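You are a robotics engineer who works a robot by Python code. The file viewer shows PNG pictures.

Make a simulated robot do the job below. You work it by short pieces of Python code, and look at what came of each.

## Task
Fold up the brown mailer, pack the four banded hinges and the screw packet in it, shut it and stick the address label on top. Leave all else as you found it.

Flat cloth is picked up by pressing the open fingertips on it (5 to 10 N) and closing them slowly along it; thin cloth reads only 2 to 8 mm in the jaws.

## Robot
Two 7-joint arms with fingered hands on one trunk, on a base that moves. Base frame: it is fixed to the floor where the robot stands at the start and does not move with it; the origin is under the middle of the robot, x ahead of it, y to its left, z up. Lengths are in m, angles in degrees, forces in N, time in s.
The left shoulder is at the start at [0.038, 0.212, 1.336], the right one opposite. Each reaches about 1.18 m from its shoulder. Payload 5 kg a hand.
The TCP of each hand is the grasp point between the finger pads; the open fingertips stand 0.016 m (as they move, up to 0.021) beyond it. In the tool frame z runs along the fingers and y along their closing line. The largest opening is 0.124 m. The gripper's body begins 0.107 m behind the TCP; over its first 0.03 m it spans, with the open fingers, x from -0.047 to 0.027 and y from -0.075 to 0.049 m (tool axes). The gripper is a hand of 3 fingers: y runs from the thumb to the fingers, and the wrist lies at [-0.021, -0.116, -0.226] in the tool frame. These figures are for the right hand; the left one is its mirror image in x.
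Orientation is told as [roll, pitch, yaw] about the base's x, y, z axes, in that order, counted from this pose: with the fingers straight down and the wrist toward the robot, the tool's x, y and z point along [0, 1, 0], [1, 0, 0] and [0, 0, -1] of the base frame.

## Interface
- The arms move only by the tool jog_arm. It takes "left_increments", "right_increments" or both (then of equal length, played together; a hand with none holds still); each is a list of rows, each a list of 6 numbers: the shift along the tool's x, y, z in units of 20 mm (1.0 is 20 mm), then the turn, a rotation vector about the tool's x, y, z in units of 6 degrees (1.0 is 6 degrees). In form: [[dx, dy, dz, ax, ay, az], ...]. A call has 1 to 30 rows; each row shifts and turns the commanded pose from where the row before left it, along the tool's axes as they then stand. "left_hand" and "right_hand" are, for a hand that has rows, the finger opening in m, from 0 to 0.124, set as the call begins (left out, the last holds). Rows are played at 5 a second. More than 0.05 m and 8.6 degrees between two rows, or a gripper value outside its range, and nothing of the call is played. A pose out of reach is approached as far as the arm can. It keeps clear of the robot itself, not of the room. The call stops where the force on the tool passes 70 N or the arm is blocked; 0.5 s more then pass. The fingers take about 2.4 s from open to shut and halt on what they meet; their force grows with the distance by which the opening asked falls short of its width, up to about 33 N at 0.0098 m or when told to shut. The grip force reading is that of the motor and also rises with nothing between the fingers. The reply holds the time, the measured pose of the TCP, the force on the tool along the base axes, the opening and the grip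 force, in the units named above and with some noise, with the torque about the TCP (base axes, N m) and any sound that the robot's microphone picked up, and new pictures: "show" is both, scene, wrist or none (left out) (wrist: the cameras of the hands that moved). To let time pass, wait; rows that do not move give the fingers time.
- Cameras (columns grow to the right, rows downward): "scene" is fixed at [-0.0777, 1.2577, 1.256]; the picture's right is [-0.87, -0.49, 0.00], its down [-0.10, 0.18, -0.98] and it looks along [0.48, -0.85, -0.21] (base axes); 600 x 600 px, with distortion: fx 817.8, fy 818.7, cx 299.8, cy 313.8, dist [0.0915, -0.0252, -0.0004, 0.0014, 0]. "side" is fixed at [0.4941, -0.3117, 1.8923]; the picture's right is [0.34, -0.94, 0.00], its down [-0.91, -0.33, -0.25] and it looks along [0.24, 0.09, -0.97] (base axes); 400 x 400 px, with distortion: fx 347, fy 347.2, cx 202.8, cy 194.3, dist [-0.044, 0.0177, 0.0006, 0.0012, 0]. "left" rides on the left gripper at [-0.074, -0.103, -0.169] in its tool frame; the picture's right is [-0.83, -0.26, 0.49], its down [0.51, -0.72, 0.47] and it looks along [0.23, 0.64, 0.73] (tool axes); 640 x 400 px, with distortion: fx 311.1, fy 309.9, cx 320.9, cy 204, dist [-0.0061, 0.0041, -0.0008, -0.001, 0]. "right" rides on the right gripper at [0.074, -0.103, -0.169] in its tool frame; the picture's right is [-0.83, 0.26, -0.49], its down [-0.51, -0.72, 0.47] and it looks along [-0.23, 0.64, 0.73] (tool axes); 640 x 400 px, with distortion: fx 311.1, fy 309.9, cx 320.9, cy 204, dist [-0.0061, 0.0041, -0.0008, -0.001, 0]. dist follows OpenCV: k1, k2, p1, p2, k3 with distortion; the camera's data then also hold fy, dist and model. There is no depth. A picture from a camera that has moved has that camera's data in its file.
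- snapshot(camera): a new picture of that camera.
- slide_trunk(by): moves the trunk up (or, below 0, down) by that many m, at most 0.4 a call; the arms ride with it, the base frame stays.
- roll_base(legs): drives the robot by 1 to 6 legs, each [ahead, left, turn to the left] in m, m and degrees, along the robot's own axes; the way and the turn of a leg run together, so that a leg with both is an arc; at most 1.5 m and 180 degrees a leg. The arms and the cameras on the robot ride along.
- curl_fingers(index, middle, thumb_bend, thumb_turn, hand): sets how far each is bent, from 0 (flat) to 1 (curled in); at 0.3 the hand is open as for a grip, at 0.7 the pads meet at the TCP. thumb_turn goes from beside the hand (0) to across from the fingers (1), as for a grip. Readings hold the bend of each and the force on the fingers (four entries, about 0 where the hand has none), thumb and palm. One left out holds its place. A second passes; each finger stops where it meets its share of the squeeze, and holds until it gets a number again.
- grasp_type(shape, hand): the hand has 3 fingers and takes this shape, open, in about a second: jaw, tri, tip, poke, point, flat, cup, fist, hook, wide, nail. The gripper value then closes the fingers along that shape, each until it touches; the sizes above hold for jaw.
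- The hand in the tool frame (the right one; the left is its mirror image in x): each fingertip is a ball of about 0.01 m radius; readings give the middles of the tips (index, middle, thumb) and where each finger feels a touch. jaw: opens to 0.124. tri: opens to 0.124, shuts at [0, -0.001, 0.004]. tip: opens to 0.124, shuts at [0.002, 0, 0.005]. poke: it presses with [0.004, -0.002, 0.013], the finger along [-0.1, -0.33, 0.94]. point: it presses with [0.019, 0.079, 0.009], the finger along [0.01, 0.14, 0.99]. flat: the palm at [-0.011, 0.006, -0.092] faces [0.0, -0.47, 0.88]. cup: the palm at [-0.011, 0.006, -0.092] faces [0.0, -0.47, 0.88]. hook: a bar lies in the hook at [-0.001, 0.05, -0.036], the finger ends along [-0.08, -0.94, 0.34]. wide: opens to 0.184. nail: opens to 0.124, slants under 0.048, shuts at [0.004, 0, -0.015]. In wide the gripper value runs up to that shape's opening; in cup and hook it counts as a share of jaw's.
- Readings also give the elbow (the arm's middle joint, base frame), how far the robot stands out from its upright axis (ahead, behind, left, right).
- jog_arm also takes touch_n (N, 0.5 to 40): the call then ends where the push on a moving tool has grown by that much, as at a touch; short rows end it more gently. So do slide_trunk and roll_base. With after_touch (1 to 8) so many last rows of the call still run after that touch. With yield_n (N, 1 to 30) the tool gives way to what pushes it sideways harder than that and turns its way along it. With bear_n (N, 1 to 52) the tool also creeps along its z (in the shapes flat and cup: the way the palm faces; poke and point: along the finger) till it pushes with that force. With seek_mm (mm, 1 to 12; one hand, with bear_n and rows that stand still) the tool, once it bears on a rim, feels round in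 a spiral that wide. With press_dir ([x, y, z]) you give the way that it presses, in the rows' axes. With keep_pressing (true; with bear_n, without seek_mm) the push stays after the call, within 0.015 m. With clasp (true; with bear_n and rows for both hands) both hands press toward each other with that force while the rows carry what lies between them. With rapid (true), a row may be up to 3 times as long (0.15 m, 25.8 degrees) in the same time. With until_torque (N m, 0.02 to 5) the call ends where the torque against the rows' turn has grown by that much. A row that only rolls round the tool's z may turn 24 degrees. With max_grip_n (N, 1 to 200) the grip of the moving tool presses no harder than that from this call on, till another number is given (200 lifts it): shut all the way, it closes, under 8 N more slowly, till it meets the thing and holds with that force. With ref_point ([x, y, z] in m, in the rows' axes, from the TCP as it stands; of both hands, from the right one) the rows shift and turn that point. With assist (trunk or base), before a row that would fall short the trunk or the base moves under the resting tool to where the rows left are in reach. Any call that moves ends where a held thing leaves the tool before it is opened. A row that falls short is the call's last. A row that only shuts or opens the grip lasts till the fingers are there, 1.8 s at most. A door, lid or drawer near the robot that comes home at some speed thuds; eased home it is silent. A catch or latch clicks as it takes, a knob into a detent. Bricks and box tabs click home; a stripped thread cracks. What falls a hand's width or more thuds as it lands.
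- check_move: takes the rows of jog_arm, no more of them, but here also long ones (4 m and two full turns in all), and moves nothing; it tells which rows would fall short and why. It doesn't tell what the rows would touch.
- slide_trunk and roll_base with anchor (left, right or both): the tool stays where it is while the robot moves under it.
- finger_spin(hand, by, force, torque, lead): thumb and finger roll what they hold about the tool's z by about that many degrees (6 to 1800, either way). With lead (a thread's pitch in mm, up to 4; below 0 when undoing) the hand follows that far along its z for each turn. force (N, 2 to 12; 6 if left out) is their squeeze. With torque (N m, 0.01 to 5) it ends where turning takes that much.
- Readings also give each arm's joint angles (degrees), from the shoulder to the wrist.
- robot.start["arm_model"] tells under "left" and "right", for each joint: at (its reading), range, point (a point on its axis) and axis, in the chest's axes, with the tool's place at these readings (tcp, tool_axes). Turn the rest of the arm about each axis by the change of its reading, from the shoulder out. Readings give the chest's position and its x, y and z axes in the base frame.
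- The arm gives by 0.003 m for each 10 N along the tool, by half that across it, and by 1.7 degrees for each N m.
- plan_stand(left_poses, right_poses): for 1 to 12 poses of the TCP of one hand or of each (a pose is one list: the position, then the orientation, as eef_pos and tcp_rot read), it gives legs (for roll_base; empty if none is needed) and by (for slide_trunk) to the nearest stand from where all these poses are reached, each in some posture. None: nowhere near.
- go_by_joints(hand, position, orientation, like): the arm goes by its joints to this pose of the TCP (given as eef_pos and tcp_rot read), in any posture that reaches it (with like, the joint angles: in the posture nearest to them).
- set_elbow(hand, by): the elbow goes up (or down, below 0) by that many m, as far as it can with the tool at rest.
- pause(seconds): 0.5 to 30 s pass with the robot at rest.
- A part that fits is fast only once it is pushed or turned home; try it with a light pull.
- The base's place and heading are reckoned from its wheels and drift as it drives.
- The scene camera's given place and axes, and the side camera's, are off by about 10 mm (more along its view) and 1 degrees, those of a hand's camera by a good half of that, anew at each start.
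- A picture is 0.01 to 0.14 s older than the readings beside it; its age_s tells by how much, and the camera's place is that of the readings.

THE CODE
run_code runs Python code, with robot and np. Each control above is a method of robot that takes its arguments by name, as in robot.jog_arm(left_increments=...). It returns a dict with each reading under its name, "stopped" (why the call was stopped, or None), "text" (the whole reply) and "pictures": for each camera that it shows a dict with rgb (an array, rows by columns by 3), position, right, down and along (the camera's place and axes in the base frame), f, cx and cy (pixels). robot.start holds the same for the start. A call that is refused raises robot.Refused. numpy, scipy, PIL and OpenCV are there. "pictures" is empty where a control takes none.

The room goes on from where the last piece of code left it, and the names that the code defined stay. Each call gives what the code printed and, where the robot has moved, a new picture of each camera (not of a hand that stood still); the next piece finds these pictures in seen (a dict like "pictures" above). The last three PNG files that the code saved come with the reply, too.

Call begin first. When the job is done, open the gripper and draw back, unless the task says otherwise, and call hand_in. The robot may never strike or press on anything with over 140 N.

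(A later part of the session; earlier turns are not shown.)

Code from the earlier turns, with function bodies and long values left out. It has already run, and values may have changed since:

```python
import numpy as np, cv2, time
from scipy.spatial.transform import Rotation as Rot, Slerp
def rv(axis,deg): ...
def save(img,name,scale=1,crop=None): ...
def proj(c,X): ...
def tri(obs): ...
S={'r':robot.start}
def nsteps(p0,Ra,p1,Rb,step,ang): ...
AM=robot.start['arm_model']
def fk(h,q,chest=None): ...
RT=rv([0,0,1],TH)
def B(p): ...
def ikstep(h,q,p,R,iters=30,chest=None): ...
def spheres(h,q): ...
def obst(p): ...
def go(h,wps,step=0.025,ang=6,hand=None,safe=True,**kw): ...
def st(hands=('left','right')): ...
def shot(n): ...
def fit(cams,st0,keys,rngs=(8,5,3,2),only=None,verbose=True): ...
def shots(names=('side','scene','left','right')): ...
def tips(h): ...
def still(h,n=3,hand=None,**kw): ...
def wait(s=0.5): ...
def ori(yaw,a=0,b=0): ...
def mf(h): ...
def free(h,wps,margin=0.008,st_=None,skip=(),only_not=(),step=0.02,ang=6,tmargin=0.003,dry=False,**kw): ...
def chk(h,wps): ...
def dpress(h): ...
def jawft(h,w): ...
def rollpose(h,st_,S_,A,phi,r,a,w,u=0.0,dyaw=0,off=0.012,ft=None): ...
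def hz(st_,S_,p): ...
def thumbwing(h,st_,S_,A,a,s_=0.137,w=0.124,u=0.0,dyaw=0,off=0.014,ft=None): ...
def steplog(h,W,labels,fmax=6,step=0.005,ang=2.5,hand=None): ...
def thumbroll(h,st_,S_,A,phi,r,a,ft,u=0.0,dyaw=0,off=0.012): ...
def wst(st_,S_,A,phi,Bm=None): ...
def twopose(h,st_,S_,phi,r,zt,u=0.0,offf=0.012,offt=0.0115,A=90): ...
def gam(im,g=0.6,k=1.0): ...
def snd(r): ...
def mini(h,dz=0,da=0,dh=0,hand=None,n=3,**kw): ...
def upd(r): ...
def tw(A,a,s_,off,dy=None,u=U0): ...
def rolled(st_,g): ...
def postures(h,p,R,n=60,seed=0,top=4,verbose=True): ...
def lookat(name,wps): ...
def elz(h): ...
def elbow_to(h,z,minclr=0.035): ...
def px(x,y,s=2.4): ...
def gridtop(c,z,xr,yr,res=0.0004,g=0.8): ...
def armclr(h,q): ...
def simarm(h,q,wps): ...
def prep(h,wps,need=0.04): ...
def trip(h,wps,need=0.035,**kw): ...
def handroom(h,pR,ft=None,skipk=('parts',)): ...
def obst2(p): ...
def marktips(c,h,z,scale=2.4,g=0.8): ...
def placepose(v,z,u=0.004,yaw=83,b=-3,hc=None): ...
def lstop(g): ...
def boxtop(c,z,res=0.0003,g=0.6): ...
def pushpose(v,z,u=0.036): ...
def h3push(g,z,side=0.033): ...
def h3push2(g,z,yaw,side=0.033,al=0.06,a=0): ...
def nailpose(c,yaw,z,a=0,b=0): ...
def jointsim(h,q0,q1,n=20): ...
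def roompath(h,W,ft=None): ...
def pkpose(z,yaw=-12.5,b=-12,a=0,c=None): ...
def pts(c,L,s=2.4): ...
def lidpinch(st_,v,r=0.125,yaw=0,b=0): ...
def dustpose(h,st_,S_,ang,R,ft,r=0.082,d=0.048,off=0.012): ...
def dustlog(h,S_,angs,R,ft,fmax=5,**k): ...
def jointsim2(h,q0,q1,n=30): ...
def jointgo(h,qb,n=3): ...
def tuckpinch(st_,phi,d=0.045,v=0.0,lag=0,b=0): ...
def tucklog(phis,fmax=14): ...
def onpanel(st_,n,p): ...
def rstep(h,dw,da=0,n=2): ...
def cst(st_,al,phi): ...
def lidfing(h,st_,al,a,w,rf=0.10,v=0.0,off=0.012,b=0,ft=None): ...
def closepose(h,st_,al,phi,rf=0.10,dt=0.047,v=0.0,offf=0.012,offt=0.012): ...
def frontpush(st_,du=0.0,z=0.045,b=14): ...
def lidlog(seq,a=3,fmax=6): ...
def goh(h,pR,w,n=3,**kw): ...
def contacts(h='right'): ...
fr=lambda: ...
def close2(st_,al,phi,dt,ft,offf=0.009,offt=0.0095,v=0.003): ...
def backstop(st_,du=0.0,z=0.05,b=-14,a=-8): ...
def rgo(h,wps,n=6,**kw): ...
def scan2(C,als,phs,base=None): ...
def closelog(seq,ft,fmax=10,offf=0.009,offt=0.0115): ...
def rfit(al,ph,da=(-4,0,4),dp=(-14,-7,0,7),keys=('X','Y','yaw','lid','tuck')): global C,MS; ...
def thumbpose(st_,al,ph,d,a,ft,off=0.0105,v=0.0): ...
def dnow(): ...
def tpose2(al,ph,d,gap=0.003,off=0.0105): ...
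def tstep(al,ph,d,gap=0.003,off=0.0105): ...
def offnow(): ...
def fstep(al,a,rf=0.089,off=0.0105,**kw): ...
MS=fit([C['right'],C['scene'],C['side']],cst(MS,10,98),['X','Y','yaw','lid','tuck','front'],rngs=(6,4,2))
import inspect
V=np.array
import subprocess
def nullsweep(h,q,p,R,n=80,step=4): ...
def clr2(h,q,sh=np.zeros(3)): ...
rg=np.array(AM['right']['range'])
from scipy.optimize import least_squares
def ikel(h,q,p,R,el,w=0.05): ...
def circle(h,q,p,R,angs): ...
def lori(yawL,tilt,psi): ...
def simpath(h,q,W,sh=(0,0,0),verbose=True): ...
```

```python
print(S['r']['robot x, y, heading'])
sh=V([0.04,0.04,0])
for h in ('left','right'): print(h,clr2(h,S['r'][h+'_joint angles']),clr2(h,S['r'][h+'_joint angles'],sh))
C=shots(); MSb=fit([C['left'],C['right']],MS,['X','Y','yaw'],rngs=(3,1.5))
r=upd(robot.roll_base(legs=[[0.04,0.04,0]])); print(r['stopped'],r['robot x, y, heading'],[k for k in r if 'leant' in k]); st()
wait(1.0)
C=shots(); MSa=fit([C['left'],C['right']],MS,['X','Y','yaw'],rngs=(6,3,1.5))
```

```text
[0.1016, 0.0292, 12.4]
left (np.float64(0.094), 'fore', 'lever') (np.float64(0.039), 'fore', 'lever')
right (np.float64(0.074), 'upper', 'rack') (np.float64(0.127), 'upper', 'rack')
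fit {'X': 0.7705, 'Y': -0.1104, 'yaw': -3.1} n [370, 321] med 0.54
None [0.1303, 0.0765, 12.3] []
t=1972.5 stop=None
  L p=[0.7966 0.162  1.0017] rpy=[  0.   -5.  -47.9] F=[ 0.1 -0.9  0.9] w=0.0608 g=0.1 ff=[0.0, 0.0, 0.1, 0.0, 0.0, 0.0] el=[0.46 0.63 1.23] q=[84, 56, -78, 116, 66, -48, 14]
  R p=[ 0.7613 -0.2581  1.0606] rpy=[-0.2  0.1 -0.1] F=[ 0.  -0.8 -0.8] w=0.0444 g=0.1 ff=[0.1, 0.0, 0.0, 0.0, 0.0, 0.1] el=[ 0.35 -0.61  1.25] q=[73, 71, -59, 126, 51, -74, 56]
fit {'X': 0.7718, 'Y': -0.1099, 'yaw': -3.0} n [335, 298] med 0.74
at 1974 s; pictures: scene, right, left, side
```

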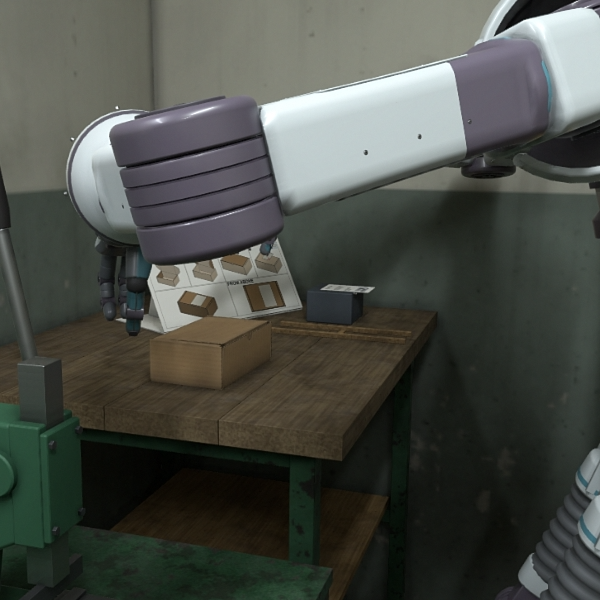

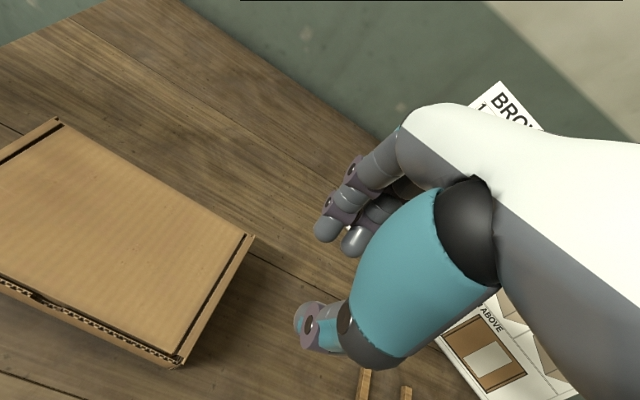

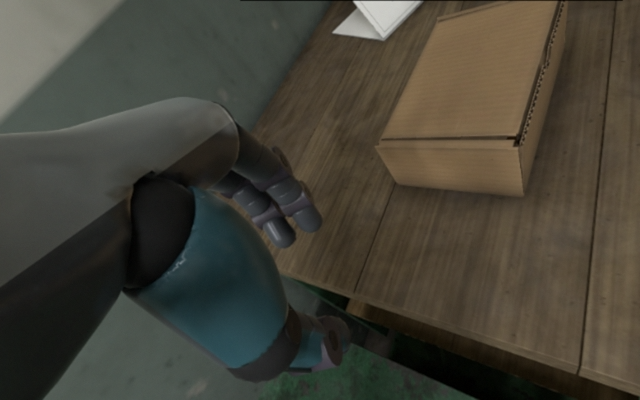

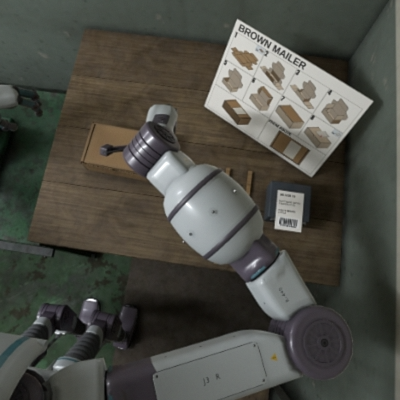

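```python
MS.update(X=MSa['X'],Y=MSa['Y'],yaw=MSa['yaw'])
free('left',[(V([0.76,0.11,1.0]),ori(-48,-5,0))]); print(clr2('left',S['r']['left_joint angles']))
psi=-15; tl=22
W=[(V([0.78,-0.29,1.0]),lori(0,60,psi/2)),(V([0.72,-0.38,0.99]),lori(0,tl+10,psi)),(V([0.60,-0.54,0.99]),lori(0,tl,psi))]
simpath('right',S['r']['right_joint angles'],W); print(roompath('right',W))
for w in W:
    free('right',[w]); q=S['r']['right_joint angles']; print(np.round(q).astype(int).tolist(),clr2('right',q))
    assert clr2('right',q)[0]>0.04
st()
```

```text
(np.float64(0.071), 'fore', 'lever')
[ 0.78 -0.29  1.  ] (0.113, 'upper', 'rack') (0.215, 'cam') e0.0001 mg12 [55, 75, -64, 131, -4, -60, 81] [ 0.29 -0.62  1.23]
[ 0.72 -0.38  0.99] (0.091, 'upper', 'rack') (0.097, 'wrist') e0.0001 mg11 [38, 82, -69, 128, -56, -73, 115] [ 0.23 -0.63  1.25]
[ 0.6  -0.54  0.99] (0.062, 'elbow', 'rack') (0.083, 'cam') e0.0000 mg16 [28, 96, -79, 119, -75, -89, 147] [ 0.19 -0.64  1.35]
{}
[54, 75, -63, 131, -4, -60, 81] (np.float64(0.113), 'upper', 'rack')
[36, 81, -67, 128, -56, -73, 115] (np.float64(0.091), 'upper', 'rack')
[24, 96, -75, 119, -75, -89, 147] (np.float64(0.065), 'elbow', 'rack')
t=1980.7 stop=None
  L p=[0.7607 0.1084 1.0014] rpy=[ -0.   -4.9 -47.8] F=[-0.2  0.2  0.2] w=0.0608 g=0.1 ff=[0.0, 0.0, 0.0, 0.0, 0.0, 0.0] el=[0.48 0.61 1.21] q=[82, 52, -78, 121, 59, -52, 24]
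  R p=[ 0.5984 -0.5425  0.9909] rpy=[-15.3 -67.9   0.4] F=[ 0.  -0.4 -0.1] w=0.0444 g=0.1 ff=[0.0, 0.1, 0.1, 0.1, 0.1, 0.1] el=[ 0.19 -0.64  1.35] q=[24, 96, -75, 119, -75, -89, 147]
at 1981 s; pictures: scene, right, left, side
```

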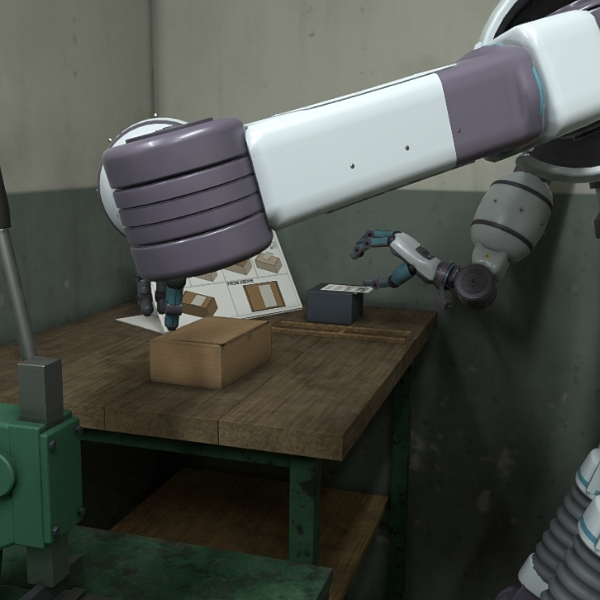

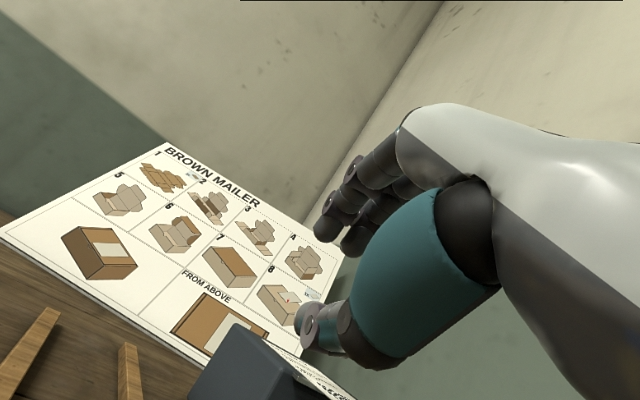

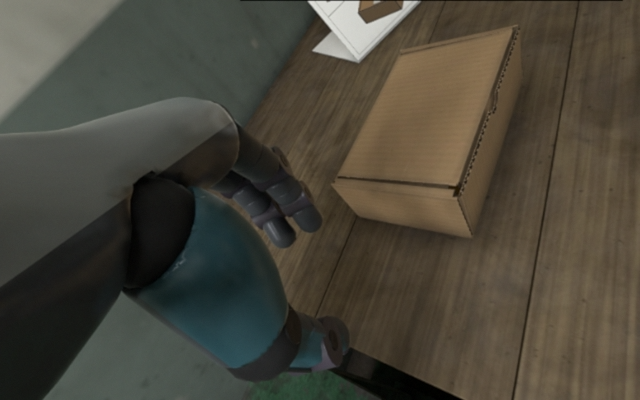

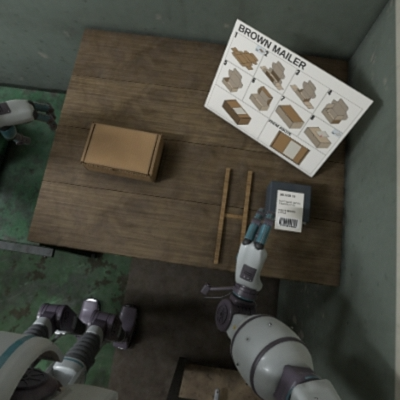

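```python
cA=shot('right'); save(gam(cA['rgb'],0.9),'a.png',3,(40,180,360,400))
W=[(V([0.565,-0.56,0.97]),lori(0,tl,psi)),(V([0.56,-0.625,0.935]),lori(0,tl,psi))]
simpath('right',S['r']['right_joint angles'],W); print(roompath('right',W))
for w in W:
    free('right',[w]); q=S['r']['right_joint angles']; print(np.round(q).astype(int).tolist(),clr2('right',q))
wait(); CB=shots()
save(gam(CB['scene']['rgb']),'b.png',6,(295,240,445,340))
save(gam(CB['side']['rgb'],0.9),'c.png',8,(245,170,335,270))
```

```text
[ 0.565 -0.56   0.97 ] (0.064, 'elbow', 'rack') (0.084, 'cam') e0.0000 mg21 [22, 96, -78, 117, -77, -93, 150] [ 0.19 -0.64  1.35]
[ 0.56  -0.625  0.935] (0.064, 'elbow', 'rack') (0.071, 'cam') e0.0000 mg12 [21, 94, -79, 106, -78, -93, 159] [ 0.19 -0.64  1.33]
{}
[22, 96, -78, 117, -77, -93, 150] (np.float64(0.064), 'elbow', 'rack')
[21, 94, -79, 106, -77, -93, 159] (np.float64(0.066), 'elbow', 'rack')
at 1984 s; pictures: scene, right, side, a.png, b.png, c.png
```

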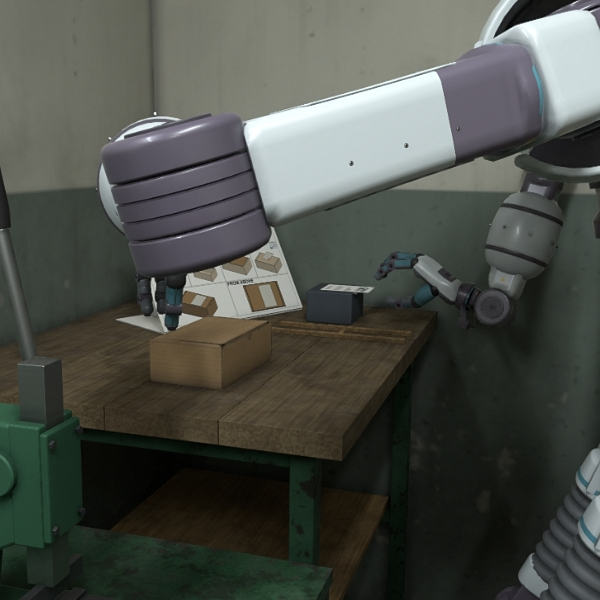

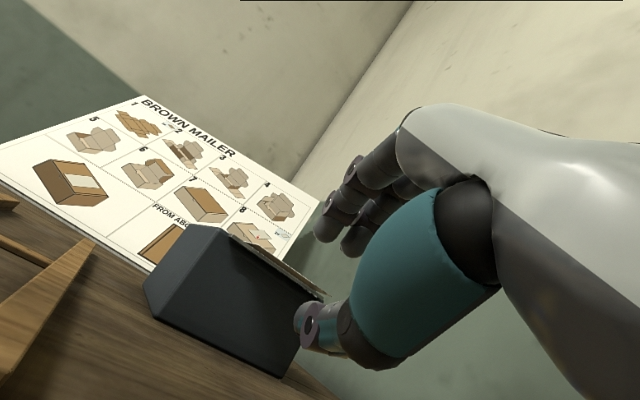

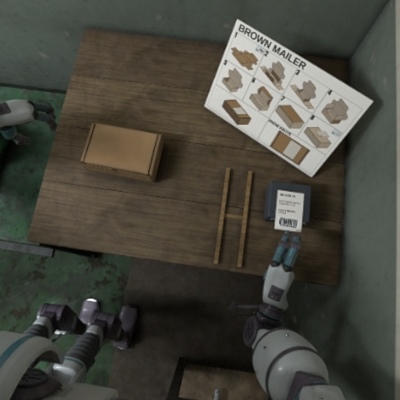

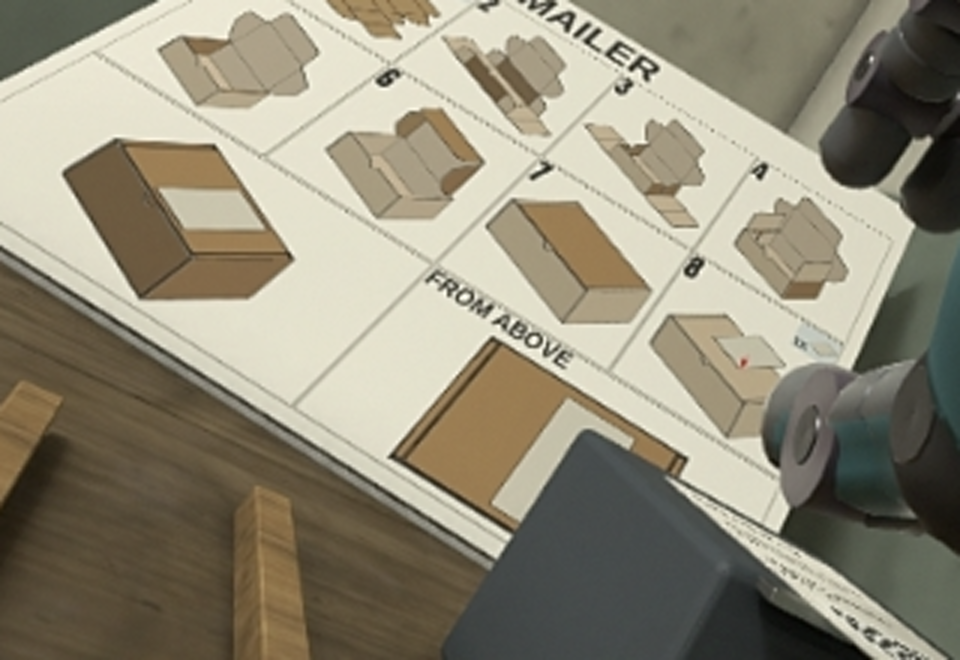

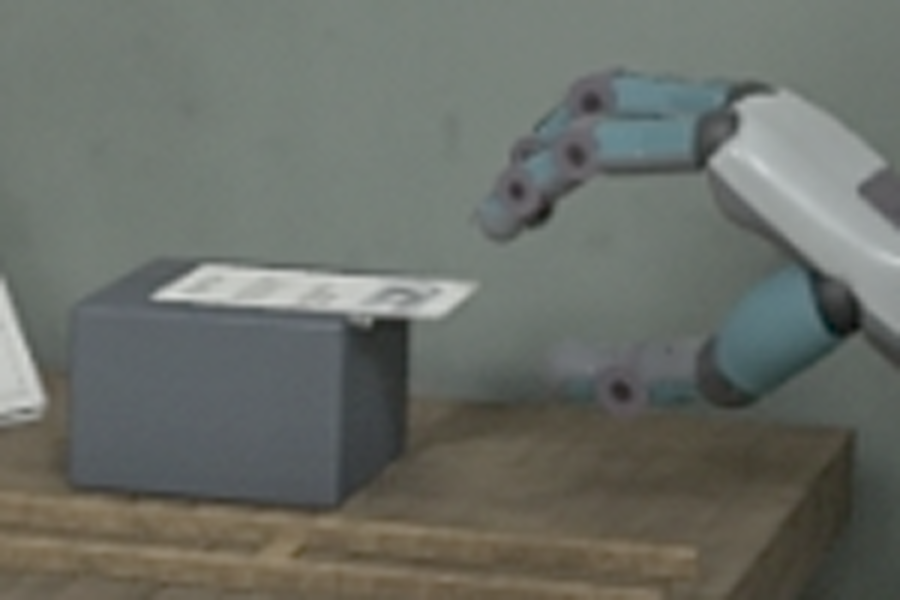

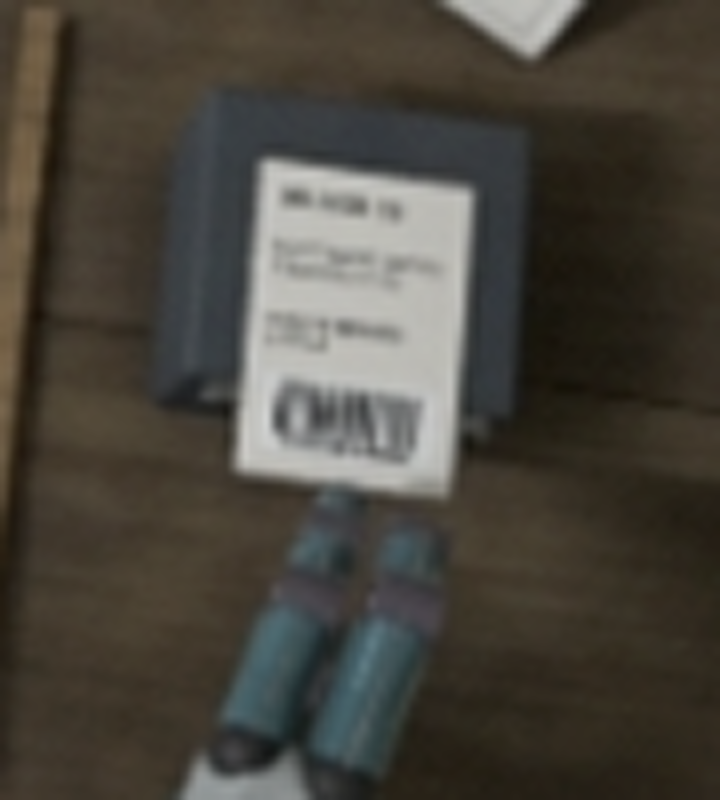

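```python
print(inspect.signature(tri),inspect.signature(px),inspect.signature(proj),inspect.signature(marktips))
sc={'bl':(152,297),'br':(205,265),'fr':(483,283),'fl':(443,318)}; sd={'bl':(260,157),'br':(476,186),'fr':(450,497),'fl':(234,470)}
for k in sc:
    a=V(sc[k])/6+[294.5,239.5]; b=V(sd[k])/8+[244.5,169.5]
    try: print(k,tri([(CB['scene'],*a),(CB['side'],*b)]))
    except Exception as e: print('err',e); break
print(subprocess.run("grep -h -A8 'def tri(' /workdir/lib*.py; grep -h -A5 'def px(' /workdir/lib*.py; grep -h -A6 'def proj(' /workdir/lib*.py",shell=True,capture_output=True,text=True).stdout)
save(gam(CB['right']['rgb'],0.5),'a.png',5,(140,200,340,390))
```

```text
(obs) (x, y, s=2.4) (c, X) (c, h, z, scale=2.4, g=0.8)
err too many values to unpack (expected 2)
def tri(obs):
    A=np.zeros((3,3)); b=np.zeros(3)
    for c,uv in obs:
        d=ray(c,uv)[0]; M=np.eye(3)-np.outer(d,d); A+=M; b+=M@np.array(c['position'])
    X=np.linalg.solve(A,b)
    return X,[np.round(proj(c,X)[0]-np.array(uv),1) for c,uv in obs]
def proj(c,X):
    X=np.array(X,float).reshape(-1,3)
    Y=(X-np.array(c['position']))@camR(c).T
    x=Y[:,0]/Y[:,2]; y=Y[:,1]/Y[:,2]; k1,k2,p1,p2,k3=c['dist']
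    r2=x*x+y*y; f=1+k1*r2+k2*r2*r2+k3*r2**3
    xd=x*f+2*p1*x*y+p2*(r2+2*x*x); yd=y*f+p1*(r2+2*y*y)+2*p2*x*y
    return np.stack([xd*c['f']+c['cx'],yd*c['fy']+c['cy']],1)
at 1984 s; pictures: a.png
```

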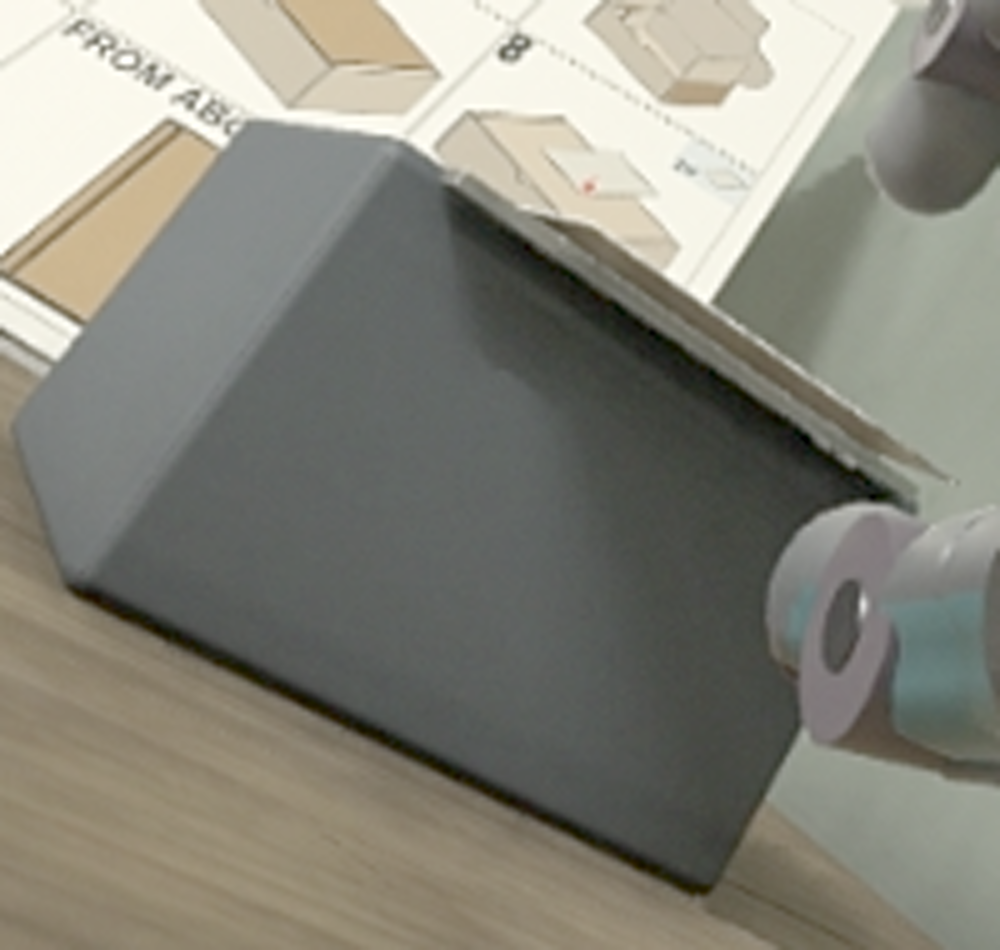

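```python
rt={'fl':(570,220),'fr':(958,482),'barL':(455,178),'barR':(918,497),'dtl':(395,140),'dbl':(75,590),'dbr':(708,893)}
sc.update(barL=(368,320),dtl=(340,322),dbl=(337,506)); sd.update(barL=(205,398),barR=(485,440),dtl=(190,375),dbl=(152,405))
P={}
for k in ['bl','br','fr','fl','barL','barR','dtl','dbl']:
    ob=[]
    if k in sc: ob.append((CB['scene'],V(sc[k])/6+[294.5,239.5]))
    if k in sd: ob.append((CB['side'],V(sd[k])/8+[244.5,169.5]))
    if k in rt: ob.append((CB['right'],V(rt[k])/5+[139.5,199.5]))
    P[k]=tri(ob)[0]; print(k,np.round(P[k],4),tri(ob)[1])
print(tips('right'))
for n,o,s in (('scene',[294.5,239.5],6),('side',[244.5,169.5],8)): print(n,np.round((proj(CB[n],tips('right'))-o)*s))
```

```text
bl [ 0.71   -0.5867  0.9268] [array([-0.2, -0.1]), array([0. , 0.2])]
br [ 0.7104 -0.6653  0.9268] [array([-0.2, -0.1]), array([0. , 0.2])]
fr [ 0.5961 -0.6639  0.9271] [array([-0.2,  0. ]), array([-0. ,  0.1]), array([0.3, 0. ])]
fl [ 0.5951 -0.5867  0.9259] [array([-0.4,  0.1]), array([-0.4,  0.1]), array([2.2, 0.5])]
barL [ 0.6204 -0.5758  0.9248] [array([0.2, 0.3]), array([ 0.2, -0.1]), array([ 0. , -0.9])]
barR [ 0.6192 -0.6753  0.9243] [array([-0.1, -0.1]), array([0.3, 0.1])]
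dtl [ 0.6287 -0.5685  0.925 ] [array([0.5, 0.2]), array([-0.2, -0.5]), array([0.9, 0.3])]
dbl [ 0.6291 -0.5686  0.8534] [array([-0. ,  0.2]), array([0.2, 0.1]), array([-0.3, -1.1])]
[[ 0.5791 -0.6198  0.9602]
 [ 0.5737 -0.6432  0.9619]
 [ 0.5509 -0.6262  0.9011]]
scene [[503. 219.]
 [530. 207.]
 [573. 373.]]
side [[344. 515.]
 [412. 540.]
 [315. 619.]]
at 1984 s; pictures: none, as the robot has not moved
```

```python
RL=lori(0,tl,psi)
def lpose(M,R): return (V(M,float)-R@V([0,0,0.0045]),R)
go('right',[lpose([0.572,-0.6255,0.9265],RL)],step=0.01)
still('right',8,hand=0.022); wait(0.5); print(S['r']['right_fingertips'],tips('right'))
r=go('right',[lpose([0.595,-0.6255,0.9265],RL)],step=0.004); print(r['stopped'],mf('right'),S['r']['right_finger forces'])
r=go('right',[lpose([0.609,-0.6255,0.9265],RL)],step=0.002,touch_n=2.5); wait(); print(r['stopped'],mf('right'),S['r']['right_finger forces']); print(tips('right')); st(('right',))
CB=shots()
save(gam(CB['scene']['rgb']),'b.png',6,(295,240,445,340))
save(gam(CB['side']['rgb'],0.9),'c.png',8,(245,170,335,270))
save(gam(CB['right']['rgb'],0.5),'a.png',4,(180,160,420,390))
```

```text
[[0.0077, 0.0197, 0.0051], [-0.016, 0.021, 0.0045], [-0.0004, -0.0205, 0.0031]] [[ 0.5807 -0.6178  0.944 ]
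 [ 0.5749 -0.6405  0.9477]
 [ 0.5619 -0.6251  0.9082]]
None [-0.5 -0.5  0.2] [0.0, 0.0, 0.1, 0.1, 0.0, 0.0]
None [-0.2 -0.4  0.3] [0.0, 0.0, 0.0, 0.0, 0.1, 0.1]
[[ 0.6189 -0.6174  0.9431]
 [ 0.6132 -0.6401  0.9469]
 [ 0.5995 -0.6246  0.9062]]
t=1991.2 stop=None
  R p=[ 0.6051 -0.6236  0.9275] rpy=[-15.5 -67.8   0.5] F=[-0.2 -0.4  0.3] w=0.0237 g=0.2 ff=[0.0, 0.0, 0.0, 0.0, 0.1, 0.1] el=[ 0.2  -0.64  1.31] q=[23, 91, -76, 103, -77, -87, 158]
at 1991 s; pictures: scene, right, side, b.png, c.png, a.png
```

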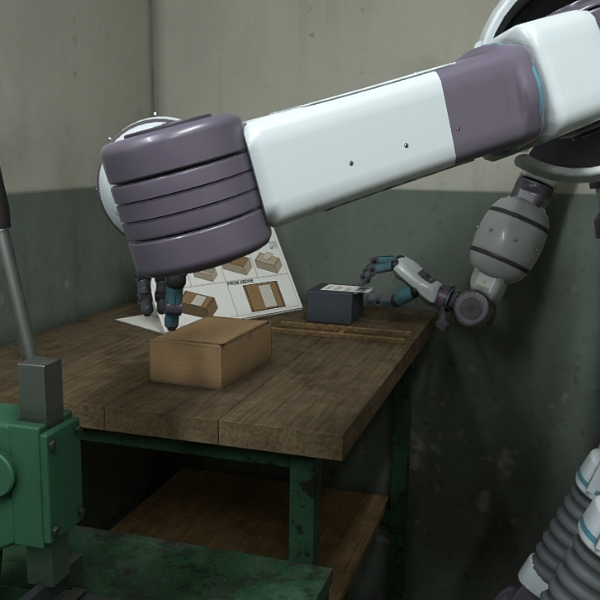

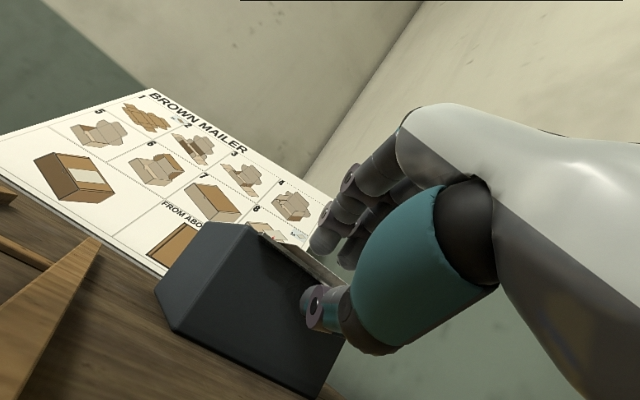

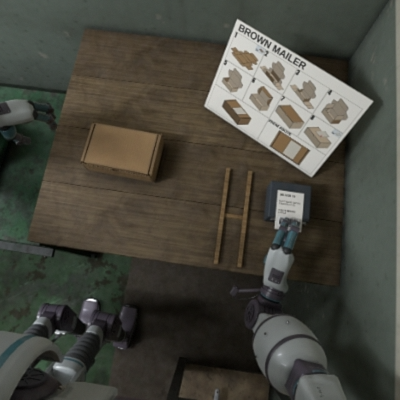

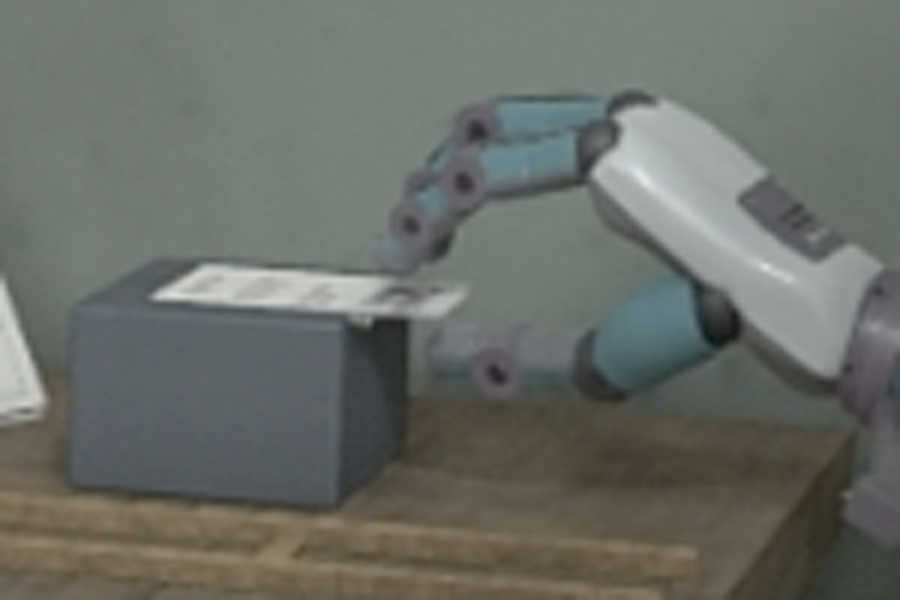

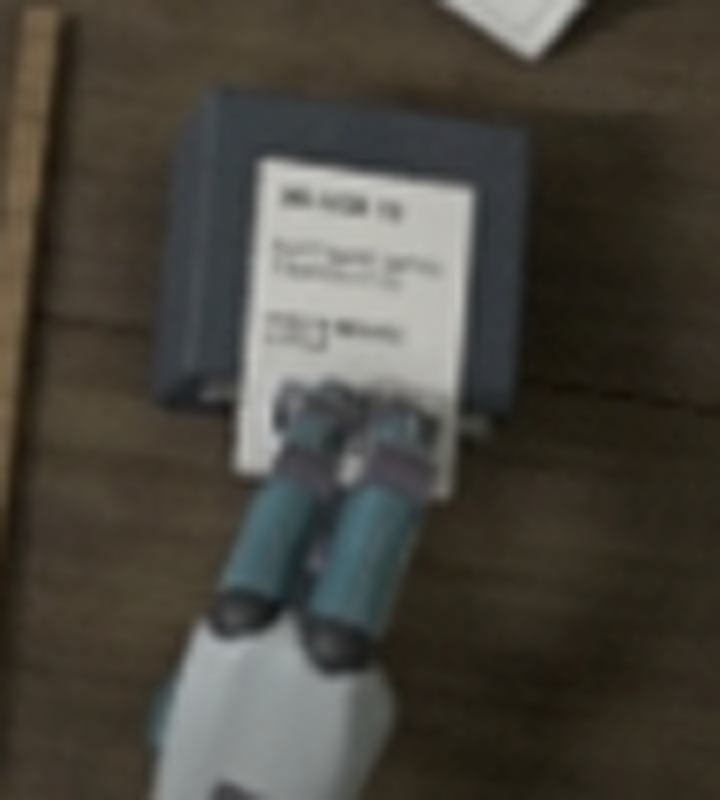

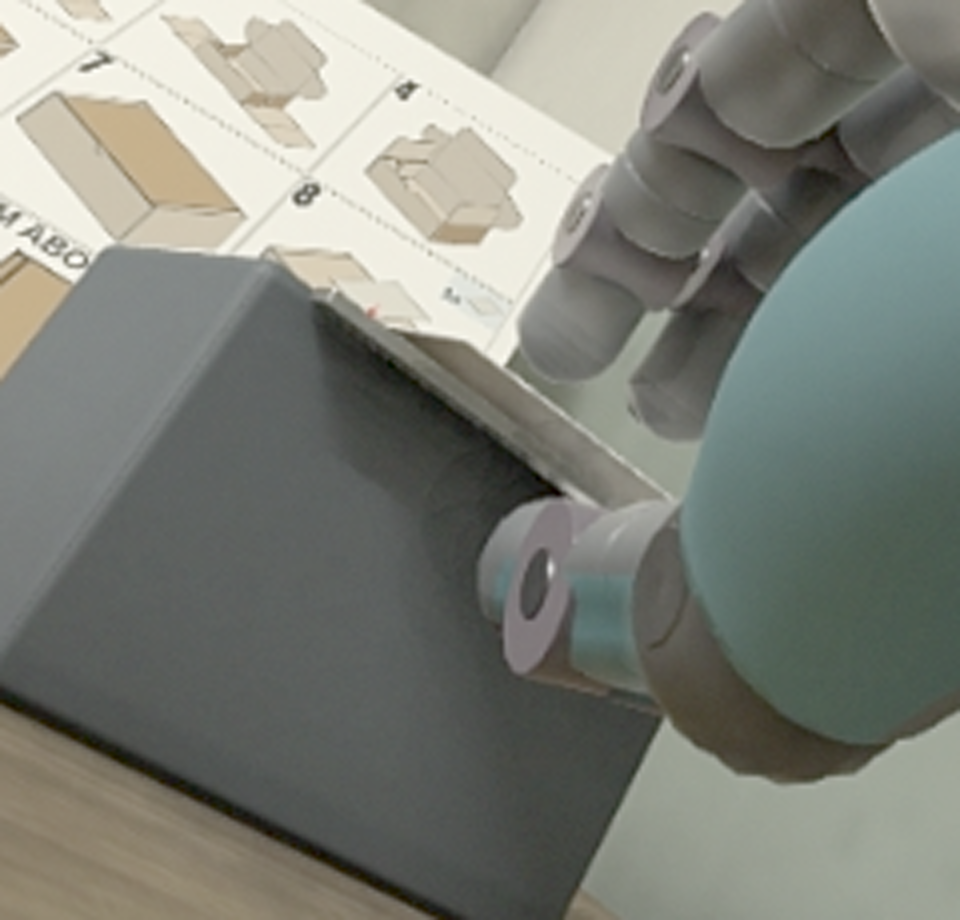

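```python
r=go('right',[lpose([0.611,-0.6265,0.9265],RL)],step=0.002,touch_n=2.5); wait()
for w in (0.012,0.0):
    r=still('right',6,hand=w,max_grip_n=8); print(r['stopped'],mf('right'),S['r']['right_finger forces'],S['r']['right_grip_width'],S['r']['right_grip_force']); print(tips('right'))
wait(1.0); st(('right',)); print(S['r']['right_fingertips'],S['last'].get('right_touch'))
CB=shots()
save(gam(CB['scene']['rgb']),'b.png',6,(295,240,445,340))
save(gam(CB['side']['rgb'],0.9),'c.png',8,(245,170,335,270))
save(gam(CB['right']['rgb'],0.5),'a.png',4,(180,160,420,390))
```

```text
None [ 0.1  0.1 -0.2] [0.0, 0.1, 0.0, 0.0, 0.1, 0.0] 0.0134 0.0
[[ 0.6167 -0.6199  0.9409]
 [ 0.6115 -0.643   0.9442]
 [ 0.6011 -0.6272  0.9114]]
None [-0.2  0.   0.3] [5.7, 0.6, 0.1, 0.1, 5.4, 0.1] 0.0012 8.2
[[ 0.615  -0.6203  0.9348]
 [ 0.6083 -0.6435  0.9375]
 [ 0.604  -0.6272  0.9189]]
t=1998.0 stop=None
  R p=[ 0.6052 -0.6267  0.9298] rpy=[-14.  -67.9  -0.8] F=[-0.2 -0.2  1.1] w=0.0011 g=8.1 ff=[5.6, 0.5, 0.0, 0.1, 5.6, 0.0] el=[ 0.19 -0.64  1.31] q=[23, 92, -75, 103, -77, -87, 158]
  extra: {'right_touch': [[0.0093, 0.0021, 0.0069], [-0.0153, -0.0004, 0.007], [0.0002, -0.0035, -0.0023]]}
[[0.0082, 0.008, 0.0054], [-0.0163, 0.0086, 0.0041], [-0.0003, -0.0115, 0.0029]] [[0.0093, 0.0021, 0.0069], [-0.0153, -0.0004, 0.007], [0.0002, -0.0035, -0.0023]]
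at 1998 s; pictures: scene, right, side, b.png, c.png, a.png
```

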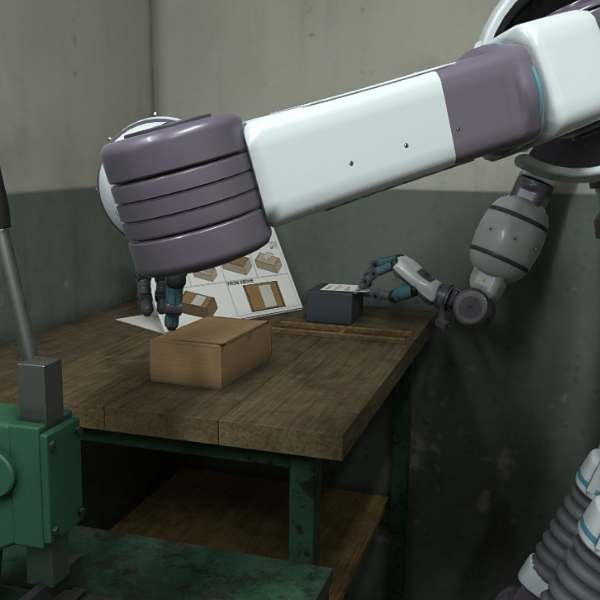

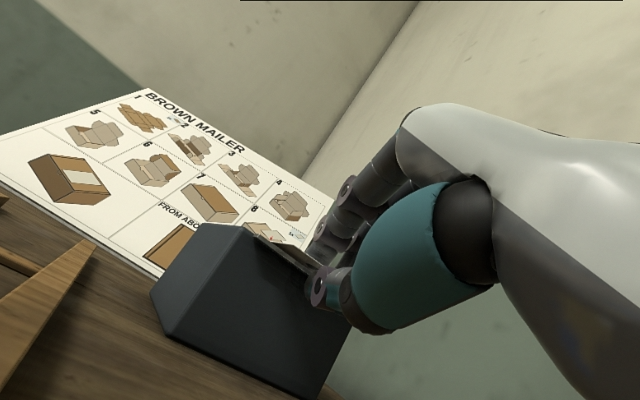

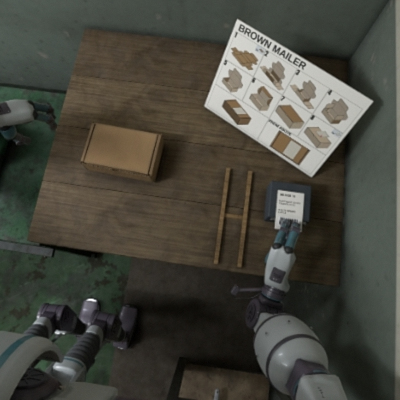

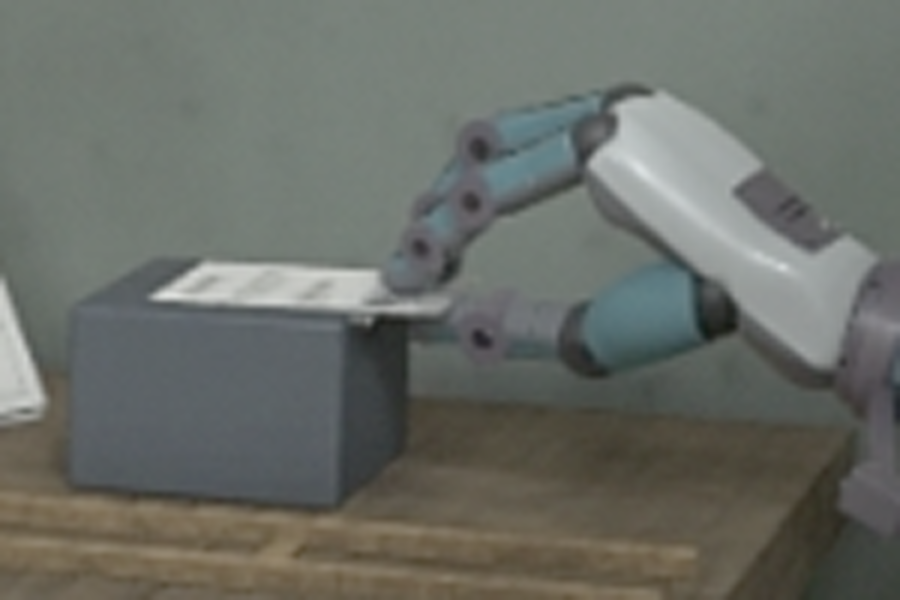

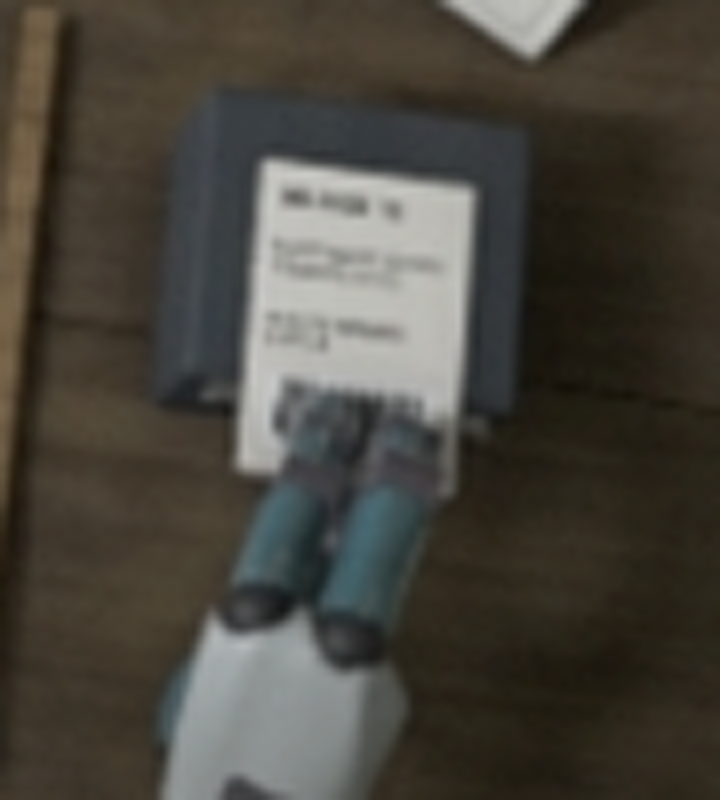

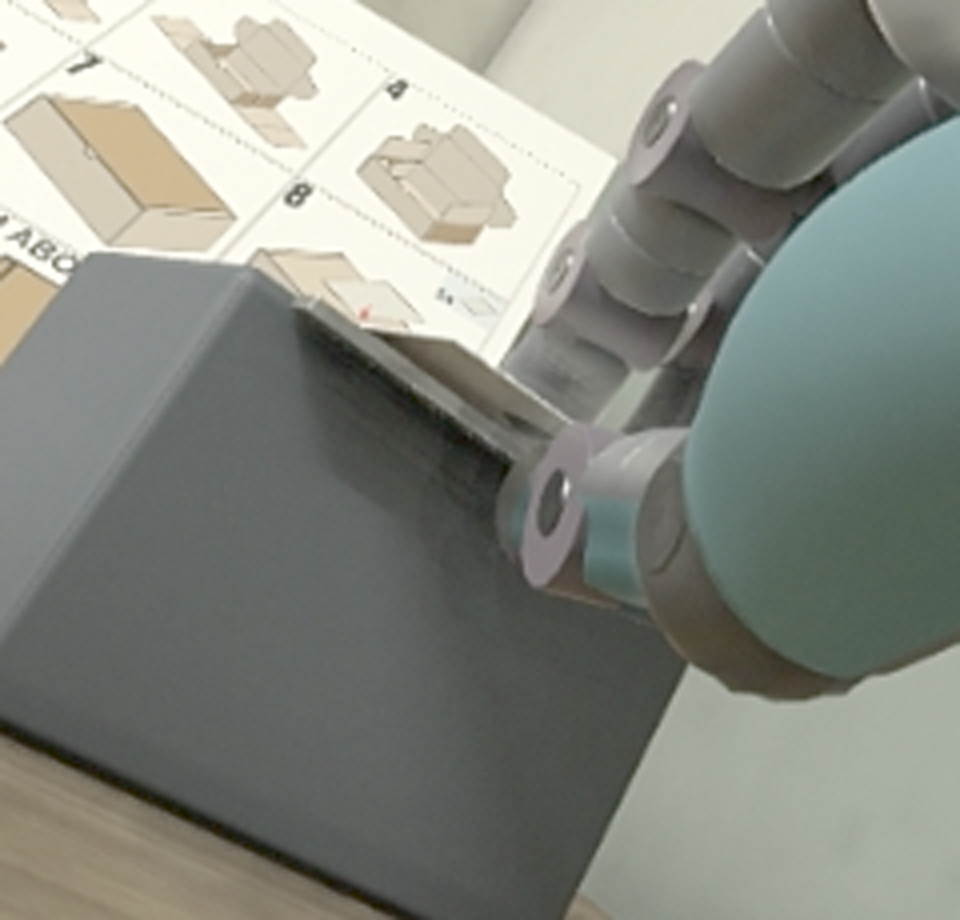

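```python
def lv(name='b.png',crop=(295,225,445,335)):
    global CB
    CB=shots(); save(gam(CB['scene']['rgb']),name,6,crop)
M=V([0.611,-0.6265,0.9265])
for dz in (0.003,0.006,0.010):
    r=rgo('right',[lpose(M+[0,0,dz+0.002],RL)],step=0.001); print(r['stopped'],mf('right'),S['r']['right_finger forces'],S['r']['right_grip_width'],S['last'].get('right_touch'))
    if np.linalg.norm(mf('right'))>5: break
wait(); lv()
save(gam(CB['side']['rgb'],0.9),'c.png',8,(245,170,335,270))
save(gam(CB['right']['rgb'],0.5),'a.png',4,(180,160,420,390))
```

```text
None [ 0.7 -0.1  0.9] [4.9, 0.6, 0.1, 0.1, 5.1, 0.0] 0.001 [[0.0086, 0.0017, 0.0067], [-0.0147, 0.0004, 0.0065], [0.0002, -0.0024, -0.0023]]
None [ 0.3 -1.8  1.1] [4.2, 1.3, 0.0, 0.1, 5.2, 0.1] 0.0004 [[0.0086, 0.001, 0.0072], [-0.0148, -0.0004, 0.0067], [0.0, -0.0028, 0.0011]]
None [0.3 0.4 1. ] [4.0, 1.4, 0.0, 0.1, 5.3, 0.1] 0.0003 [[0.0093, 0.0015, 0.0066], [-0.0152, -0.0008, 0.0058], [0.0, -0.0023, 0.0012]]
at 2002 s; pictures: scene, right, side, b.png, c.png, a.png
```

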